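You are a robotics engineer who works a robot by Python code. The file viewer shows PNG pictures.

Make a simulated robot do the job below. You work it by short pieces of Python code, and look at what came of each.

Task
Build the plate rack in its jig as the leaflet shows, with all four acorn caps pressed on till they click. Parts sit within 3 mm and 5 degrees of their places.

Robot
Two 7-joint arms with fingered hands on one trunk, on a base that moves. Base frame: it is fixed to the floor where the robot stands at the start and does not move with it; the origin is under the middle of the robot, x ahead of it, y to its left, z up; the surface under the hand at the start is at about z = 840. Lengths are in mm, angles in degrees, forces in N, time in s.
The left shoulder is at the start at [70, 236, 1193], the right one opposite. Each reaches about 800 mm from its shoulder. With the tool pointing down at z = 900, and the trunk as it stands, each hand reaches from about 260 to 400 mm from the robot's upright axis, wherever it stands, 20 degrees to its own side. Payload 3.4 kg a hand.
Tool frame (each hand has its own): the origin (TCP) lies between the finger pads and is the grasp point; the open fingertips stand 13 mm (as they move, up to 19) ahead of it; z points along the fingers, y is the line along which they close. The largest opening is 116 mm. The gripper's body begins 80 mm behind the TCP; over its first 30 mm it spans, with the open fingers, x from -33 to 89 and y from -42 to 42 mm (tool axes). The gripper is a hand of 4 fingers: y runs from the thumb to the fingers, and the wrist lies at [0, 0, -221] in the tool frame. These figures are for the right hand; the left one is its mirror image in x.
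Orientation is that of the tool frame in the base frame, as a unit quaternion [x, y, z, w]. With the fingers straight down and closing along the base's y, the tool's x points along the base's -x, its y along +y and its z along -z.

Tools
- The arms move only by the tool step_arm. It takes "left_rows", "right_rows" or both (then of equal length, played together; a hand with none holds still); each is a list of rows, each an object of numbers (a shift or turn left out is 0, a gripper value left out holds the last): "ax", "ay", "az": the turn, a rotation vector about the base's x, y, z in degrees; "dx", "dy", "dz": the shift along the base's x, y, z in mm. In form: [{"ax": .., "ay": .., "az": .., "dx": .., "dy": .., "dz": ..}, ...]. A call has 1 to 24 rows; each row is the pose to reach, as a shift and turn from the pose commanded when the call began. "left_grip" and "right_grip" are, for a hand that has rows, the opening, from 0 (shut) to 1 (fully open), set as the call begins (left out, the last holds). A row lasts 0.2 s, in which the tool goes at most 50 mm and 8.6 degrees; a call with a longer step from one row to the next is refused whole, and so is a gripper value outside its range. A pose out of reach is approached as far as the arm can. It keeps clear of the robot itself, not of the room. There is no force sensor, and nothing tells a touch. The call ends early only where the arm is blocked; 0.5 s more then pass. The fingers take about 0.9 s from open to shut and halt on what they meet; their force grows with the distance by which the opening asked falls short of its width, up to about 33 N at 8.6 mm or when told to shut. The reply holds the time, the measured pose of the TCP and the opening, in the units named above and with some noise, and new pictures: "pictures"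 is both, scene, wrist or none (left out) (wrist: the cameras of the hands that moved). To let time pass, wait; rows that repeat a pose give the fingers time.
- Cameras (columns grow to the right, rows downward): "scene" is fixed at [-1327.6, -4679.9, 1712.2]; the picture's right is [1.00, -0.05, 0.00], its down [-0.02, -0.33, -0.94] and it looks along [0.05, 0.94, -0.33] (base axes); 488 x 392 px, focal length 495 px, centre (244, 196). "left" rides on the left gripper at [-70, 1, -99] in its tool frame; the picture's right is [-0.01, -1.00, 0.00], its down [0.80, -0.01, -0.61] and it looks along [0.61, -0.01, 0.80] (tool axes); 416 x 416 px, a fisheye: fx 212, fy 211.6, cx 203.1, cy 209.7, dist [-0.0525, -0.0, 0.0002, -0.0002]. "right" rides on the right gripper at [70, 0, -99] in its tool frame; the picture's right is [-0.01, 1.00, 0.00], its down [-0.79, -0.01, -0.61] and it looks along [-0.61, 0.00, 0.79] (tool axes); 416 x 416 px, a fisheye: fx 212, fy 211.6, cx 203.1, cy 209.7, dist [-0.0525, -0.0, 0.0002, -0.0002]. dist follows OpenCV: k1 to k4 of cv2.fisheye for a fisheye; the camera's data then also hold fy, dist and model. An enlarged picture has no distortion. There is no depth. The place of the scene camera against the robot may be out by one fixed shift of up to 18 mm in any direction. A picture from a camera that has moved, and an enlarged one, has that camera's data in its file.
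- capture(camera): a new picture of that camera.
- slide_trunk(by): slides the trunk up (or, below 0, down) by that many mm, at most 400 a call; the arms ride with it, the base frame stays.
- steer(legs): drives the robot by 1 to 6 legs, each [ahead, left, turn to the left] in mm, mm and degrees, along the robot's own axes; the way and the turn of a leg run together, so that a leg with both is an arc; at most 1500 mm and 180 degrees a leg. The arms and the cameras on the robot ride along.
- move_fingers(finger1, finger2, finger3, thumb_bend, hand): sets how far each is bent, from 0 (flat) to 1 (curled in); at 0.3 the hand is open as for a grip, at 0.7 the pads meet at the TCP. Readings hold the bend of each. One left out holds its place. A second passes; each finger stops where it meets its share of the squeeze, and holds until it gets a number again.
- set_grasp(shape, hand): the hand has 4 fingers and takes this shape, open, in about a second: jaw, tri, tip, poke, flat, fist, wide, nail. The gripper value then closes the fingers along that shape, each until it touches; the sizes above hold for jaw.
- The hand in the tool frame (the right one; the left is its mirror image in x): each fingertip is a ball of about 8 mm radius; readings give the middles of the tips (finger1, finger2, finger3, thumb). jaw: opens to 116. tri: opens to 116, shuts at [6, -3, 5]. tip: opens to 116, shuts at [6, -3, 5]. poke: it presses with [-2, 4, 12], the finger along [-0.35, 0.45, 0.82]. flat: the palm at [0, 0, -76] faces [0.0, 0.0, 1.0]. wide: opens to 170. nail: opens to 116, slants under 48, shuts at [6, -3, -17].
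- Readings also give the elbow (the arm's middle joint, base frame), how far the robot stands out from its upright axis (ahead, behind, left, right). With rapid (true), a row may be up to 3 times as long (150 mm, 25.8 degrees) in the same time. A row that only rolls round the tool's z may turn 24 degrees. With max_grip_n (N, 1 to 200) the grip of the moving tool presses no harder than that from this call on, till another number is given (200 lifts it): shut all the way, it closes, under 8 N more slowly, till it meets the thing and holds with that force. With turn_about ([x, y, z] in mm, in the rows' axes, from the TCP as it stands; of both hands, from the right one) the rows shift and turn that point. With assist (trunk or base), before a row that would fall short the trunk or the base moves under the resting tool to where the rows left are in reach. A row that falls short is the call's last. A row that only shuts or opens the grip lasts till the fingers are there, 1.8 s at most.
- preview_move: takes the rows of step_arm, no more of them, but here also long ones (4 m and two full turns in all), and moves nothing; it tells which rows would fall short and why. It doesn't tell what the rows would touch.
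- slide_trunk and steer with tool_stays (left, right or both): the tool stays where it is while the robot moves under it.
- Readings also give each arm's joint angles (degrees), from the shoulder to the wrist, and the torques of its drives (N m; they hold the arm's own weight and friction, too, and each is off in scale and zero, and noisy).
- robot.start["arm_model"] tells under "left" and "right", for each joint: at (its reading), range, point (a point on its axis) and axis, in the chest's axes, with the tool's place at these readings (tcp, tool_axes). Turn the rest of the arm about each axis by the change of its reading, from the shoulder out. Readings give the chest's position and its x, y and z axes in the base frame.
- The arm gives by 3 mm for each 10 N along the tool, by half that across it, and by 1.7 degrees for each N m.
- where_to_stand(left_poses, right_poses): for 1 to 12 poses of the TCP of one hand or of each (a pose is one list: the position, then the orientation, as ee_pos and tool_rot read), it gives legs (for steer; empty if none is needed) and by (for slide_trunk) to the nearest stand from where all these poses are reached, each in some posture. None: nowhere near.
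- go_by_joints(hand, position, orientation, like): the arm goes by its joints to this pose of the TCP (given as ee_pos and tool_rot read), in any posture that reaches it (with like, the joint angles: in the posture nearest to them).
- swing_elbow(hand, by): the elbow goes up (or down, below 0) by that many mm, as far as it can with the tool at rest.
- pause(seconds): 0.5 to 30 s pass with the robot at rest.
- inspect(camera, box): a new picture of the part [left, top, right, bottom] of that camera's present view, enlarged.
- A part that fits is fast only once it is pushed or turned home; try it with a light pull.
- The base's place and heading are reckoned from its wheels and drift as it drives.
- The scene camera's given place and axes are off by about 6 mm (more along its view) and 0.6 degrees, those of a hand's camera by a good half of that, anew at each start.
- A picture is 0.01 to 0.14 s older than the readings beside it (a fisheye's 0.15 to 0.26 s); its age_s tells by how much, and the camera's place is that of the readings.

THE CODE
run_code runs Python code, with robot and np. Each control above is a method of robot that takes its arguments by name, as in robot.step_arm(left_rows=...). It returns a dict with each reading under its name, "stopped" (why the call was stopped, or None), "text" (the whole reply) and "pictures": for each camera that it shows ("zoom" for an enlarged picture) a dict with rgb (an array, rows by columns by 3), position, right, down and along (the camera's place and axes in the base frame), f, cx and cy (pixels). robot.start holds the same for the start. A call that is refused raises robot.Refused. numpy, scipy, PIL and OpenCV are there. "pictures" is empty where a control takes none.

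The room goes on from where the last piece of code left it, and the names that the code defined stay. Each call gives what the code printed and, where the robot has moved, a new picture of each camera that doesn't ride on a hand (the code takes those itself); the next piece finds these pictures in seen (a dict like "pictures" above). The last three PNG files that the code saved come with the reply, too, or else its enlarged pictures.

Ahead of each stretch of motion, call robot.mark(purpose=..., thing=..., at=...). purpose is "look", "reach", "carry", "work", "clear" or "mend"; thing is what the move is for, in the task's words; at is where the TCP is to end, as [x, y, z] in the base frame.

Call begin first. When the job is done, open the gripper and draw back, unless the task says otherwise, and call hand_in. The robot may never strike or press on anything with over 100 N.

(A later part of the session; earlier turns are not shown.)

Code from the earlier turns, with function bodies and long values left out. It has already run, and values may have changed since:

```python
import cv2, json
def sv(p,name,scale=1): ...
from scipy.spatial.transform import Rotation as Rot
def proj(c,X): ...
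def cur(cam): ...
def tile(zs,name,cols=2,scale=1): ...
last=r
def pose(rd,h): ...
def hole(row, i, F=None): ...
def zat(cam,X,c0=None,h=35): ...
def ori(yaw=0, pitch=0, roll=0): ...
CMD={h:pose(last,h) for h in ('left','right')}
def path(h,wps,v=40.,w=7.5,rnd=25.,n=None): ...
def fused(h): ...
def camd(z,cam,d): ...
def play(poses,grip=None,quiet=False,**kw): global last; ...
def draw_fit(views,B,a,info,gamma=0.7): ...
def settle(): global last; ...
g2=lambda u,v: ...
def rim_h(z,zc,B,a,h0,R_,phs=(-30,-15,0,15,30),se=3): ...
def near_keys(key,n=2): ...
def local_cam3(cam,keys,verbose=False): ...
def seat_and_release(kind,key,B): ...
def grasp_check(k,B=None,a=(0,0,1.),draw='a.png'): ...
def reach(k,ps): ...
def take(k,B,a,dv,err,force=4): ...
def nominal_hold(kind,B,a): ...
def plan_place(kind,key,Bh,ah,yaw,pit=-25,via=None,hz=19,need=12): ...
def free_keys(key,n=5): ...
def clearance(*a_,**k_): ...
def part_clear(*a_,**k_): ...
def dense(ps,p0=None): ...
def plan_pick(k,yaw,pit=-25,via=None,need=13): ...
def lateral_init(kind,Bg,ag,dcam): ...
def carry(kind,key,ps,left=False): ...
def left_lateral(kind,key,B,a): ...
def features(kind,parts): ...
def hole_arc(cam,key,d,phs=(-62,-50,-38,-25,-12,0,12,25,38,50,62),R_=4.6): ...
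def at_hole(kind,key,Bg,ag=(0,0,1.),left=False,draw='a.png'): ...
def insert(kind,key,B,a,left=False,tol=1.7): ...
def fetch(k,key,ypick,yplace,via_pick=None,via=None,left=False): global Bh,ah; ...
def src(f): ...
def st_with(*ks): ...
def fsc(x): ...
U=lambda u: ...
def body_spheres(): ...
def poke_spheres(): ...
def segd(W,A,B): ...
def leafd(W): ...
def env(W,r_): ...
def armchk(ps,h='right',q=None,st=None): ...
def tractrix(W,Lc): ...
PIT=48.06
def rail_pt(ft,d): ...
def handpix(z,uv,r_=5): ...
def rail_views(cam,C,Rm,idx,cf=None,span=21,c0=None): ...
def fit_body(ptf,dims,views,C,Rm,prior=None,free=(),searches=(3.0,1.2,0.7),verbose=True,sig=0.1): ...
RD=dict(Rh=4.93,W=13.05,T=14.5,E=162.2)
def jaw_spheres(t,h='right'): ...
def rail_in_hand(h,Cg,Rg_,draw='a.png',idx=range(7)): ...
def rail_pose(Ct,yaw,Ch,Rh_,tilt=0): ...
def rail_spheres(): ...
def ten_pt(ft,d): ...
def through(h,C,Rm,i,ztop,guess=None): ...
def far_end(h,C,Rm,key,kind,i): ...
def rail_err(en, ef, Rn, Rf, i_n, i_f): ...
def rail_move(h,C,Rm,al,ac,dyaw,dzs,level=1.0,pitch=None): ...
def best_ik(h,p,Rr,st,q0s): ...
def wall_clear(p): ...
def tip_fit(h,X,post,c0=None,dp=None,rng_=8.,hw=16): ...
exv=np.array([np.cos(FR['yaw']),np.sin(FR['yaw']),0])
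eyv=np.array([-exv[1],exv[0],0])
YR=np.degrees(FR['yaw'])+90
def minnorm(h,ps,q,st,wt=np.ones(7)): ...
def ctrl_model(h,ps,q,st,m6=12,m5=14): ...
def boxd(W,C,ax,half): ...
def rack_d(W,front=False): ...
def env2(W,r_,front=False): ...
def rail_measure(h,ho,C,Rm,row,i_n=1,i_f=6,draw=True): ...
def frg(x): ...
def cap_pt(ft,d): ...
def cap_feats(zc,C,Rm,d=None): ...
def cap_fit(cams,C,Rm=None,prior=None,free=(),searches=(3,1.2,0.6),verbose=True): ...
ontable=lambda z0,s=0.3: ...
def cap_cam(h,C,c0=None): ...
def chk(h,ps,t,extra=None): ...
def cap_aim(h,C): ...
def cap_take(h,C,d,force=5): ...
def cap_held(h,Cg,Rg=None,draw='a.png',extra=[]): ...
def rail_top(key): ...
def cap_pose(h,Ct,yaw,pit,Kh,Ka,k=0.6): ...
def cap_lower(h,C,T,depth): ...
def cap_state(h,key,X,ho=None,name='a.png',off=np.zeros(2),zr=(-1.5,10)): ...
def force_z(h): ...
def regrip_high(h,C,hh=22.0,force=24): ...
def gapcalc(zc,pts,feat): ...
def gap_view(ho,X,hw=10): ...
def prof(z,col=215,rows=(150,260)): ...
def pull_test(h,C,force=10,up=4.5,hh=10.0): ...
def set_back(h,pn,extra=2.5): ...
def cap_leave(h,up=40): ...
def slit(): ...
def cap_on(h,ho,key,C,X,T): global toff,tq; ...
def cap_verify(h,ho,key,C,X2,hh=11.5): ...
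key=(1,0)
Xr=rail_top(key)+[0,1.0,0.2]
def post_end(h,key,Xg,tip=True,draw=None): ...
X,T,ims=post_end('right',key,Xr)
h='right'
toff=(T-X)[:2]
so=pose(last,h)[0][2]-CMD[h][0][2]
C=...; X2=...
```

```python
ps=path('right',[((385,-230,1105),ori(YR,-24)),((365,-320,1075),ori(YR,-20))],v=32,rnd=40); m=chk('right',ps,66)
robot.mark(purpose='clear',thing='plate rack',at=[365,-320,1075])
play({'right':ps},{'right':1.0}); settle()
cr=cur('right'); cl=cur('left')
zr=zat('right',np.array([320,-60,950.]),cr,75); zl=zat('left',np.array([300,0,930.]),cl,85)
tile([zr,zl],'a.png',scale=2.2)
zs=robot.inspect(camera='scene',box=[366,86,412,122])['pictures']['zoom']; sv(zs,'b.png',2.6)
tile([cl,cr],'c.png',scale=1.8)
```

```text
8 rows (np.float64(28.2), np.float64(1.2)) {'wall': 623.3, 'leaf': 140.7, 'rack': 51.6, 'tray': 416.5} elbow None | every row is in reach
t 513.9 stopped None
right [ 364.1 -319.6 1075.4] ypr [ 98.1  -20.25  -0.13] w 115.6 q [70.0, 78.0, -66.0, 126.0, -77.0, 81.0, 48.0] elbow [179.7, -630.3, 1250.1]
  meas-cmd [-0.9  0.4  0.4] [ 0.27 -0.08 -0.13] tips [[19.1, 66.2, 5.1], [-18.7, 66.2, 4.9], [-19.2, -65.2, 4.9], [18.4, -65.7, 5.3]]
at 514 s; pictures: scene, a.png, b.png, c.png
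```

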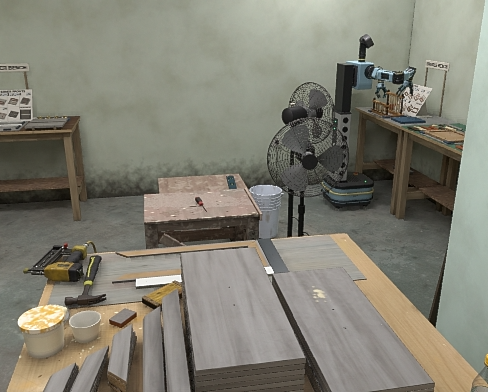

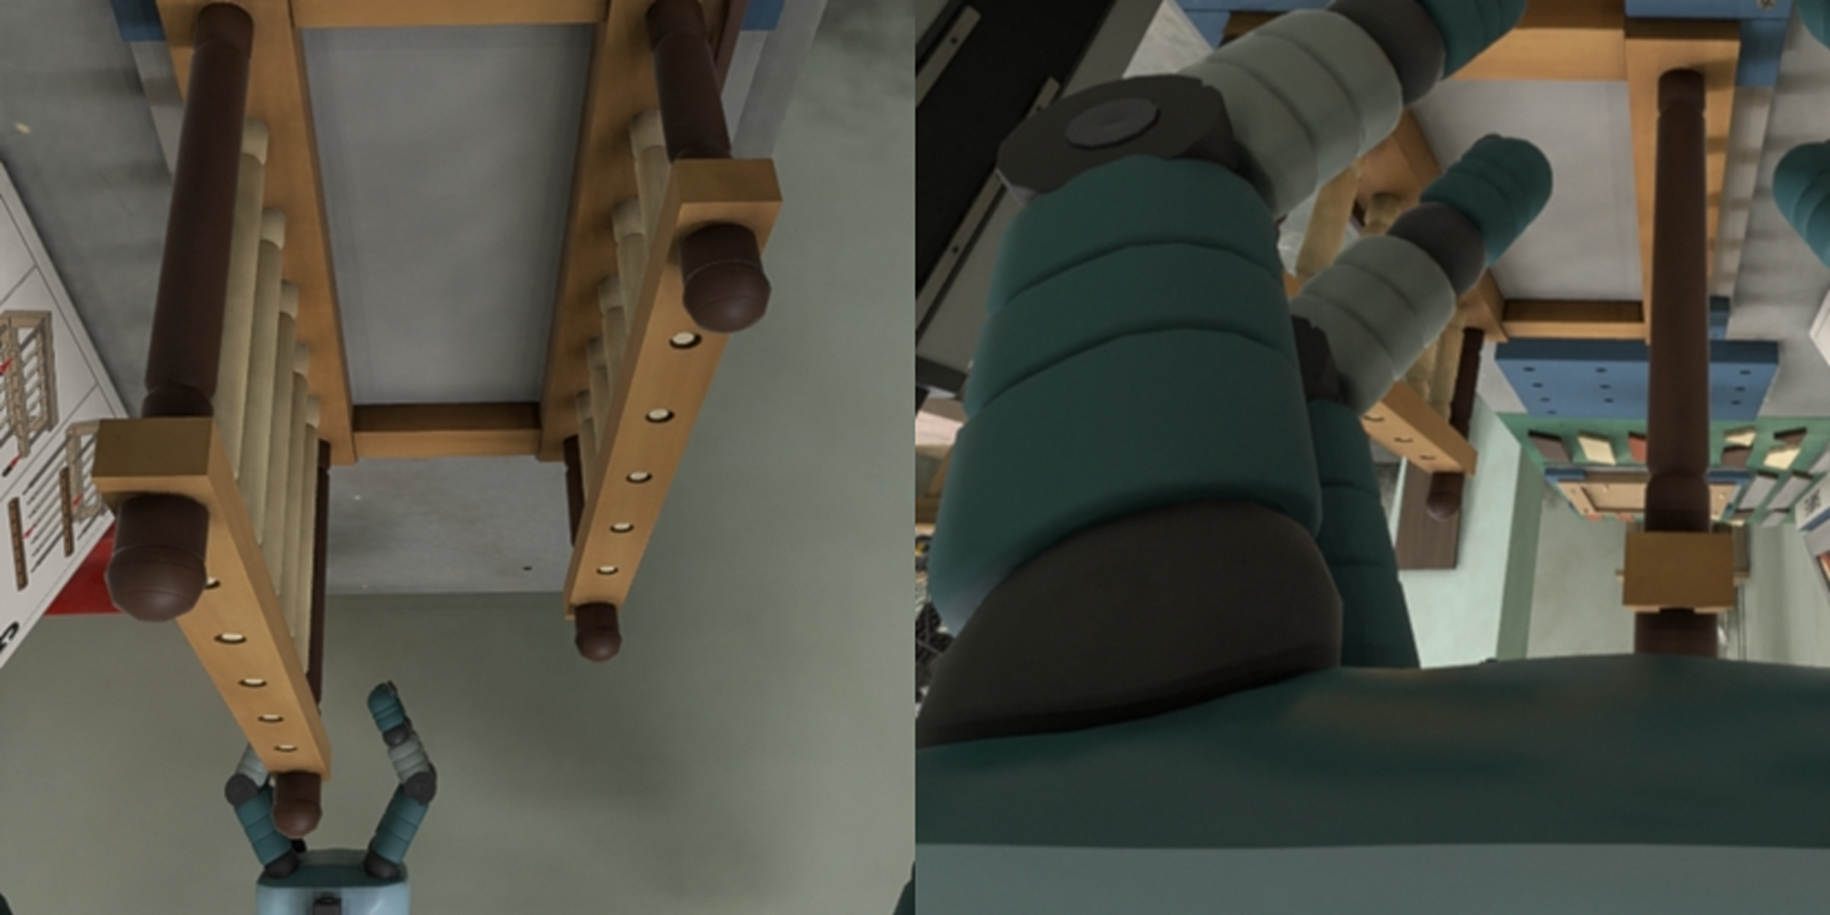

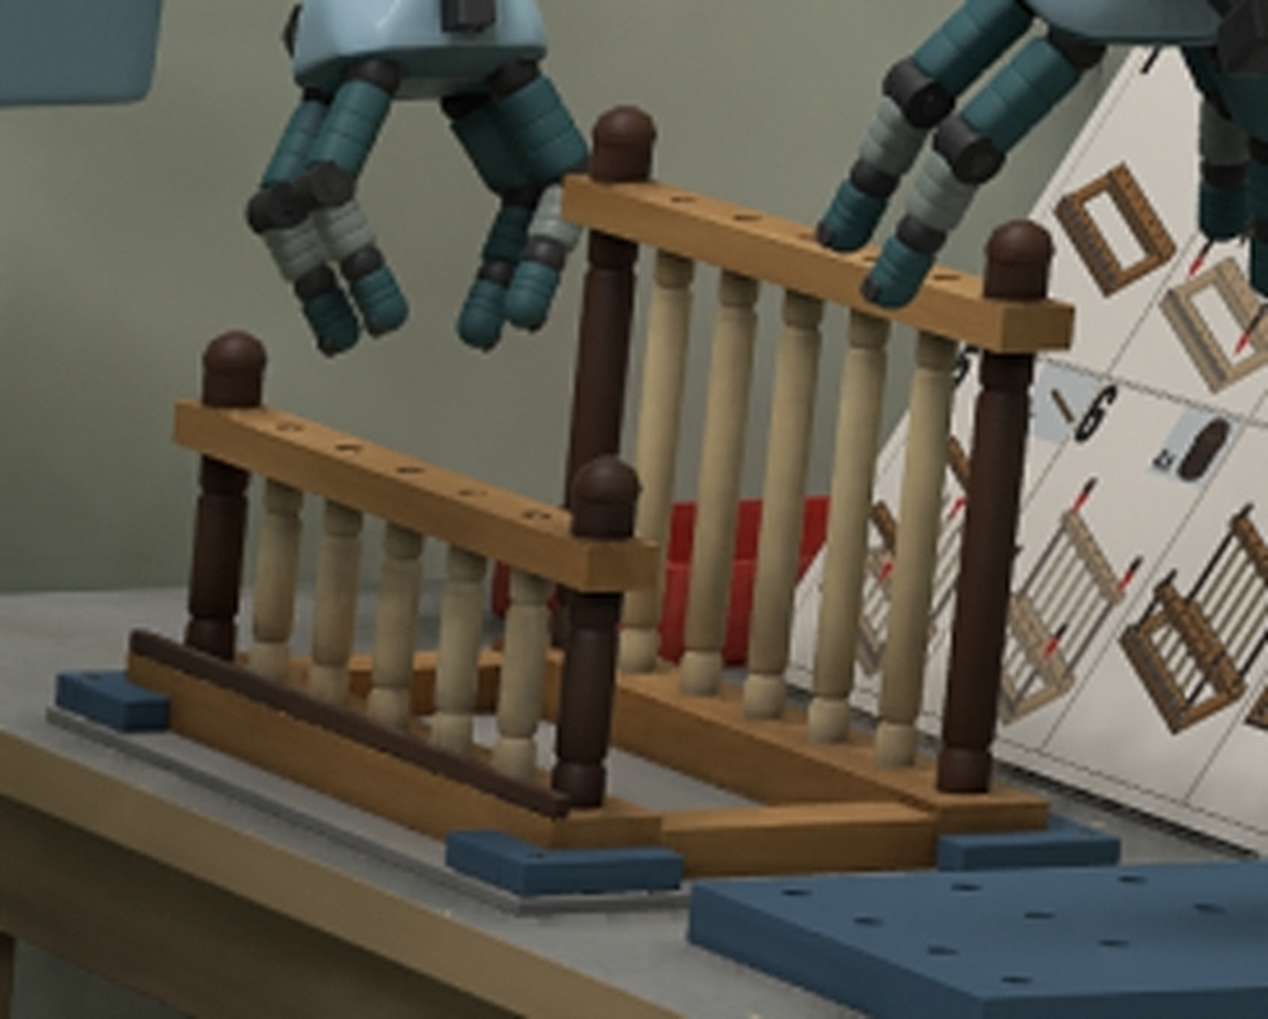

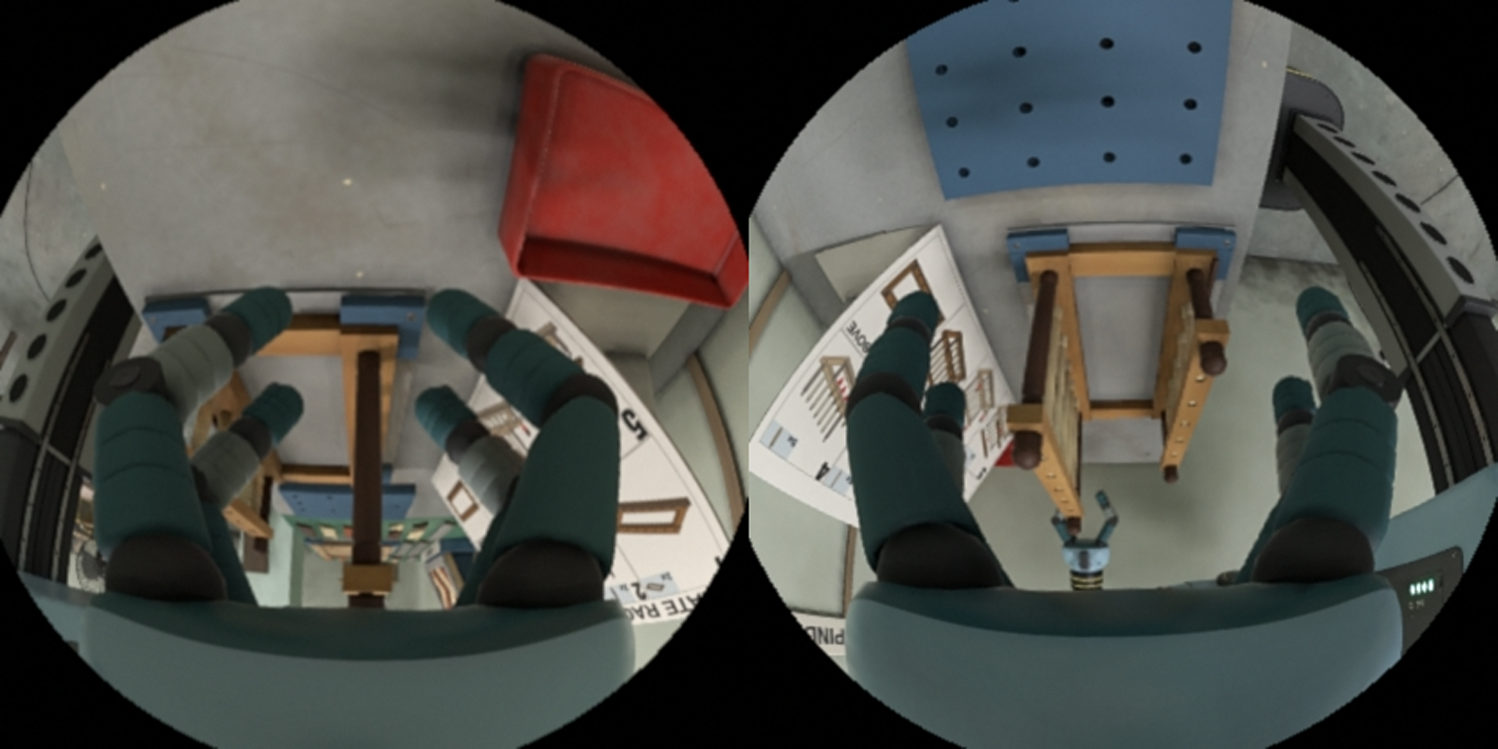

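```python
robot.mark(purpose='clear',thing='plate rack',at=[338,262,990])
ps=path('left',[(CMD['left'][0]+[-4,18,18],CMD['left'][1])],v=10); m=chk('left',ps,66); assert min(m.values())>25
r=play({'left':ps},{'left':1.0},quiet=True); settle(); print('elbow',wall_clear(np.array(last['left_elbow'])))
cr=cur('right'); ims=[]
for key in ((0,0),(1,0),(0,6),(1,6)):
    Xg=rail_top(key)+[0,1,1.0]; Cq,Rq,info,im=cap_fit([cap_cam('right',Xg,cr)],Xg,prior=lambda C_,a:[(C_-Xg)@eyv/0.7,a@eyv/0.02,a@exv/0.05],searches=(3,1.5,0.8),verbose=False); ims+=im
    e=Cq-rail_top(key); print(key,'cap foot off its place: across %.1f along %.1f up %.1f'%(e@exv,e@eyv,e[2]),'tilt %.1f'%np.degrees(np.arccos(Rq.apply([0,0,1])[2])),info['inl'],info['n'])
cl=cur('left')
ims+=[zat('right',hole(1,0)+[0,-5,0],cr,22),zat('right',hole(0,0)+[0,-5,0],cr,22),zat('left',hole(1,6)+[0,5,0],cl,26),zat('left',hole(0,6)+[0,5,0],cl,26)]
tile(ims,'a.png',cols=4)
```

```text
5 rows (np.float64(7.5), np.float64(0.0)) {'wall': 94.1, 'leaf': 99.8, 'rack': 98.3, 'tray': 76.6} elbow 104 | every row is in reach
elbow 102.82140000000001
(0, 0) cap foot off its place: across 0.4 along -1.6 up 2.6 tilt 1.4 56 56
(1, 0) cap foot off its place: across -0.9 along -3.6 up 3.2 tilt 2.1 59 60
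(0, 6) cap foot off its place: across -0.4 along -0.1 up 1.7 tilt 2.0 60 66
(1, 6) cap foot off its place: across -0.6 along -0.3 up 2.2 tilt 4.9 50 59
at 516 s; pictures: scene, a.png
```

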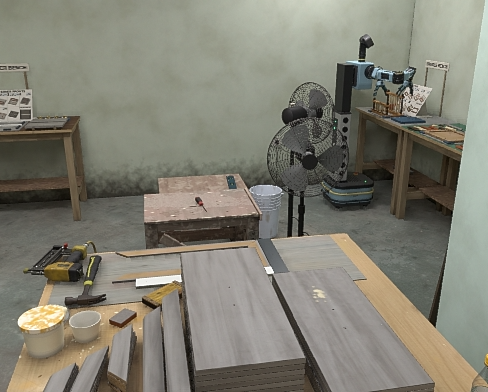

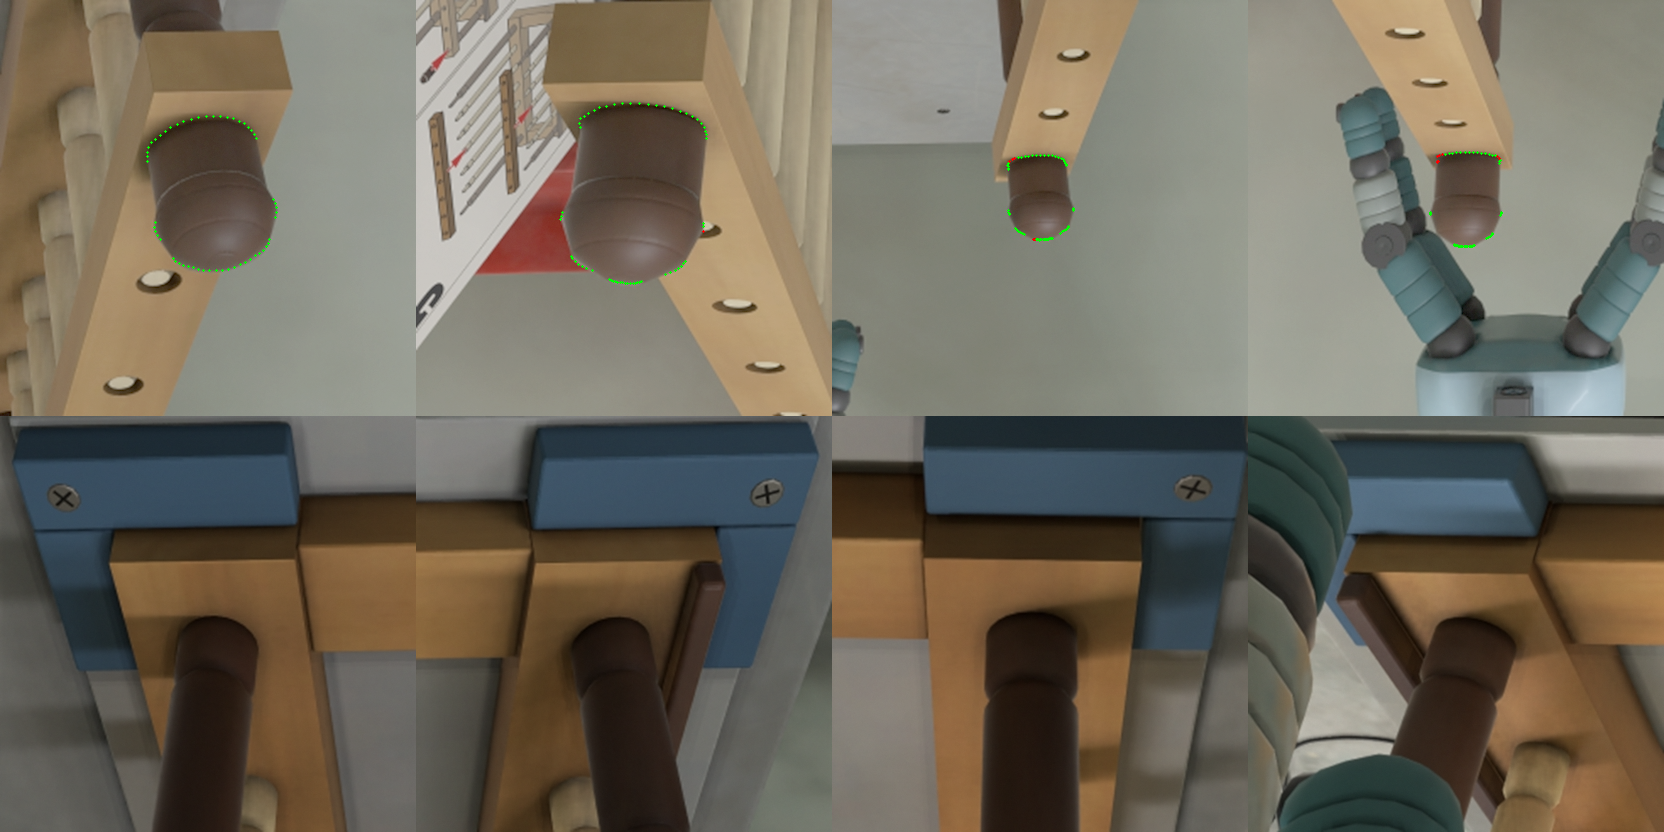

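```python
from PIL import Image
outs=[]
for cam in ("right","left","scene"):
    r=robot.capture(camera=cam)
    im=Image.fromarray(np.asarray(r["pictures"][cam]["rgb"]).astype(np.uint8))
    im=im.resize((im.width*2,im.height*2),Image.LANCZOS)
    im.save(f"final_{cam}.png")
print(r["text"][:1500])
```

```text
taken
at 516 s; pictures: final_right.png, final_left.png, final_scene.png
```

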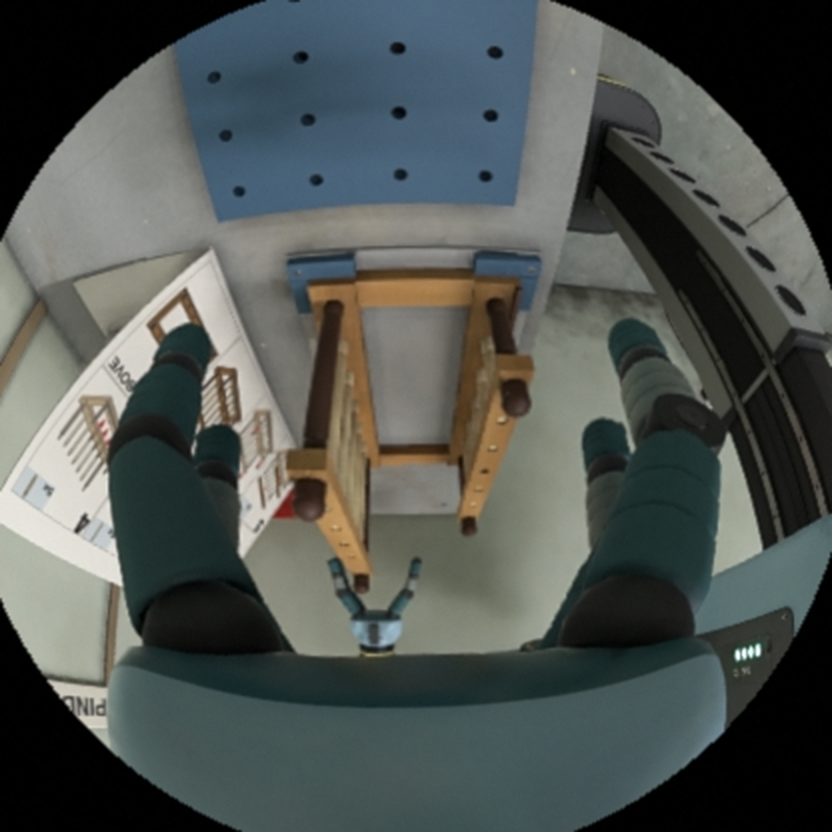

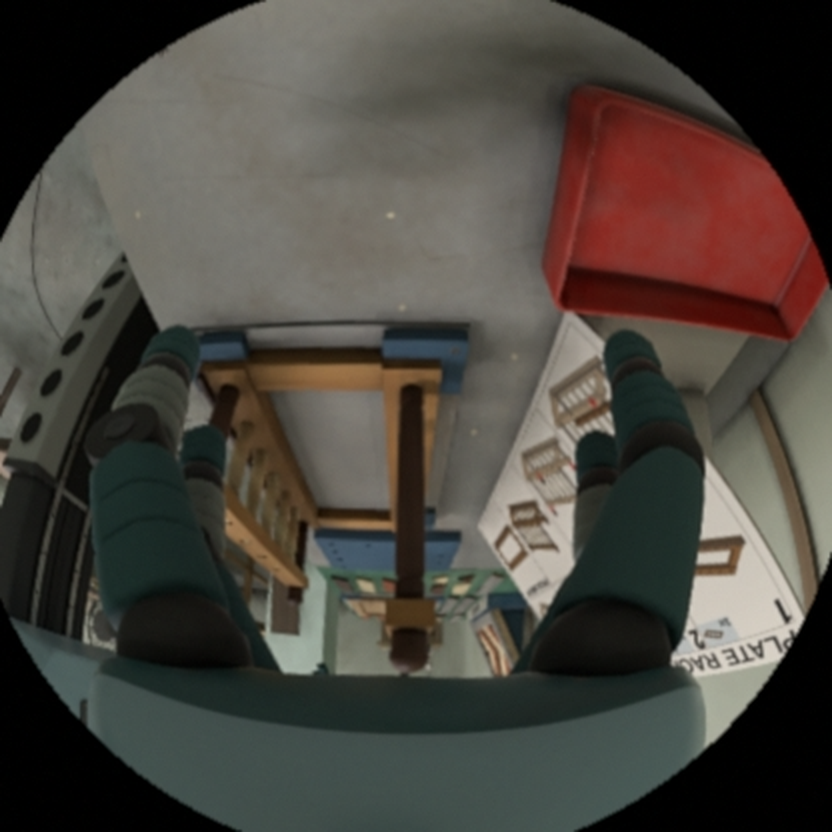

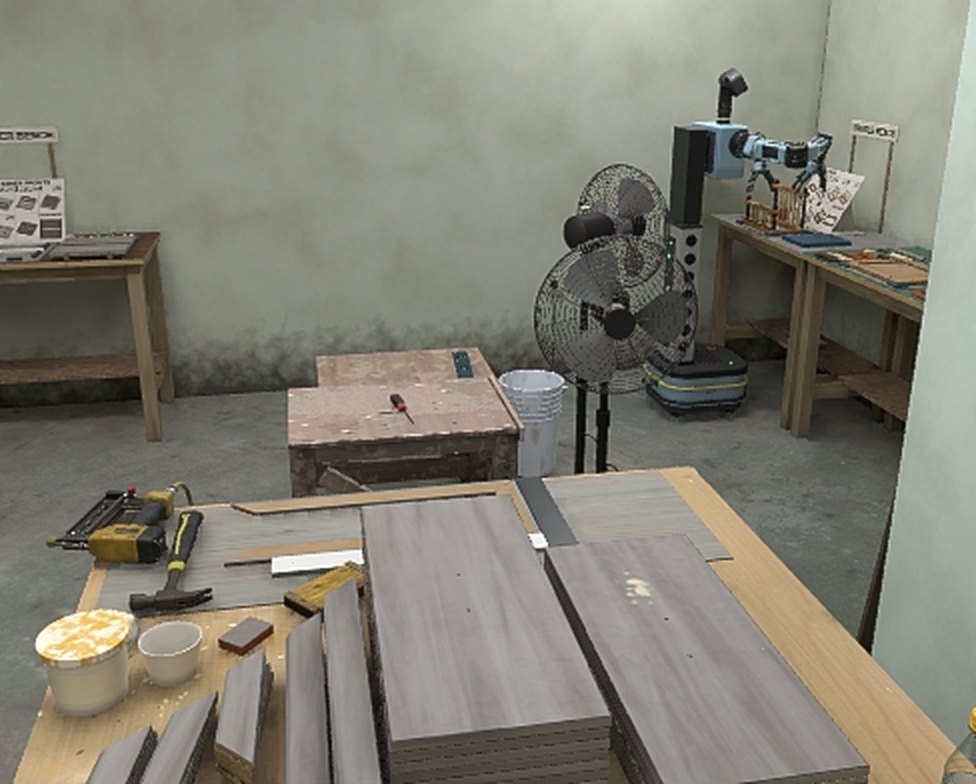

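Request:
hand_in()

```text
Handed in.
```

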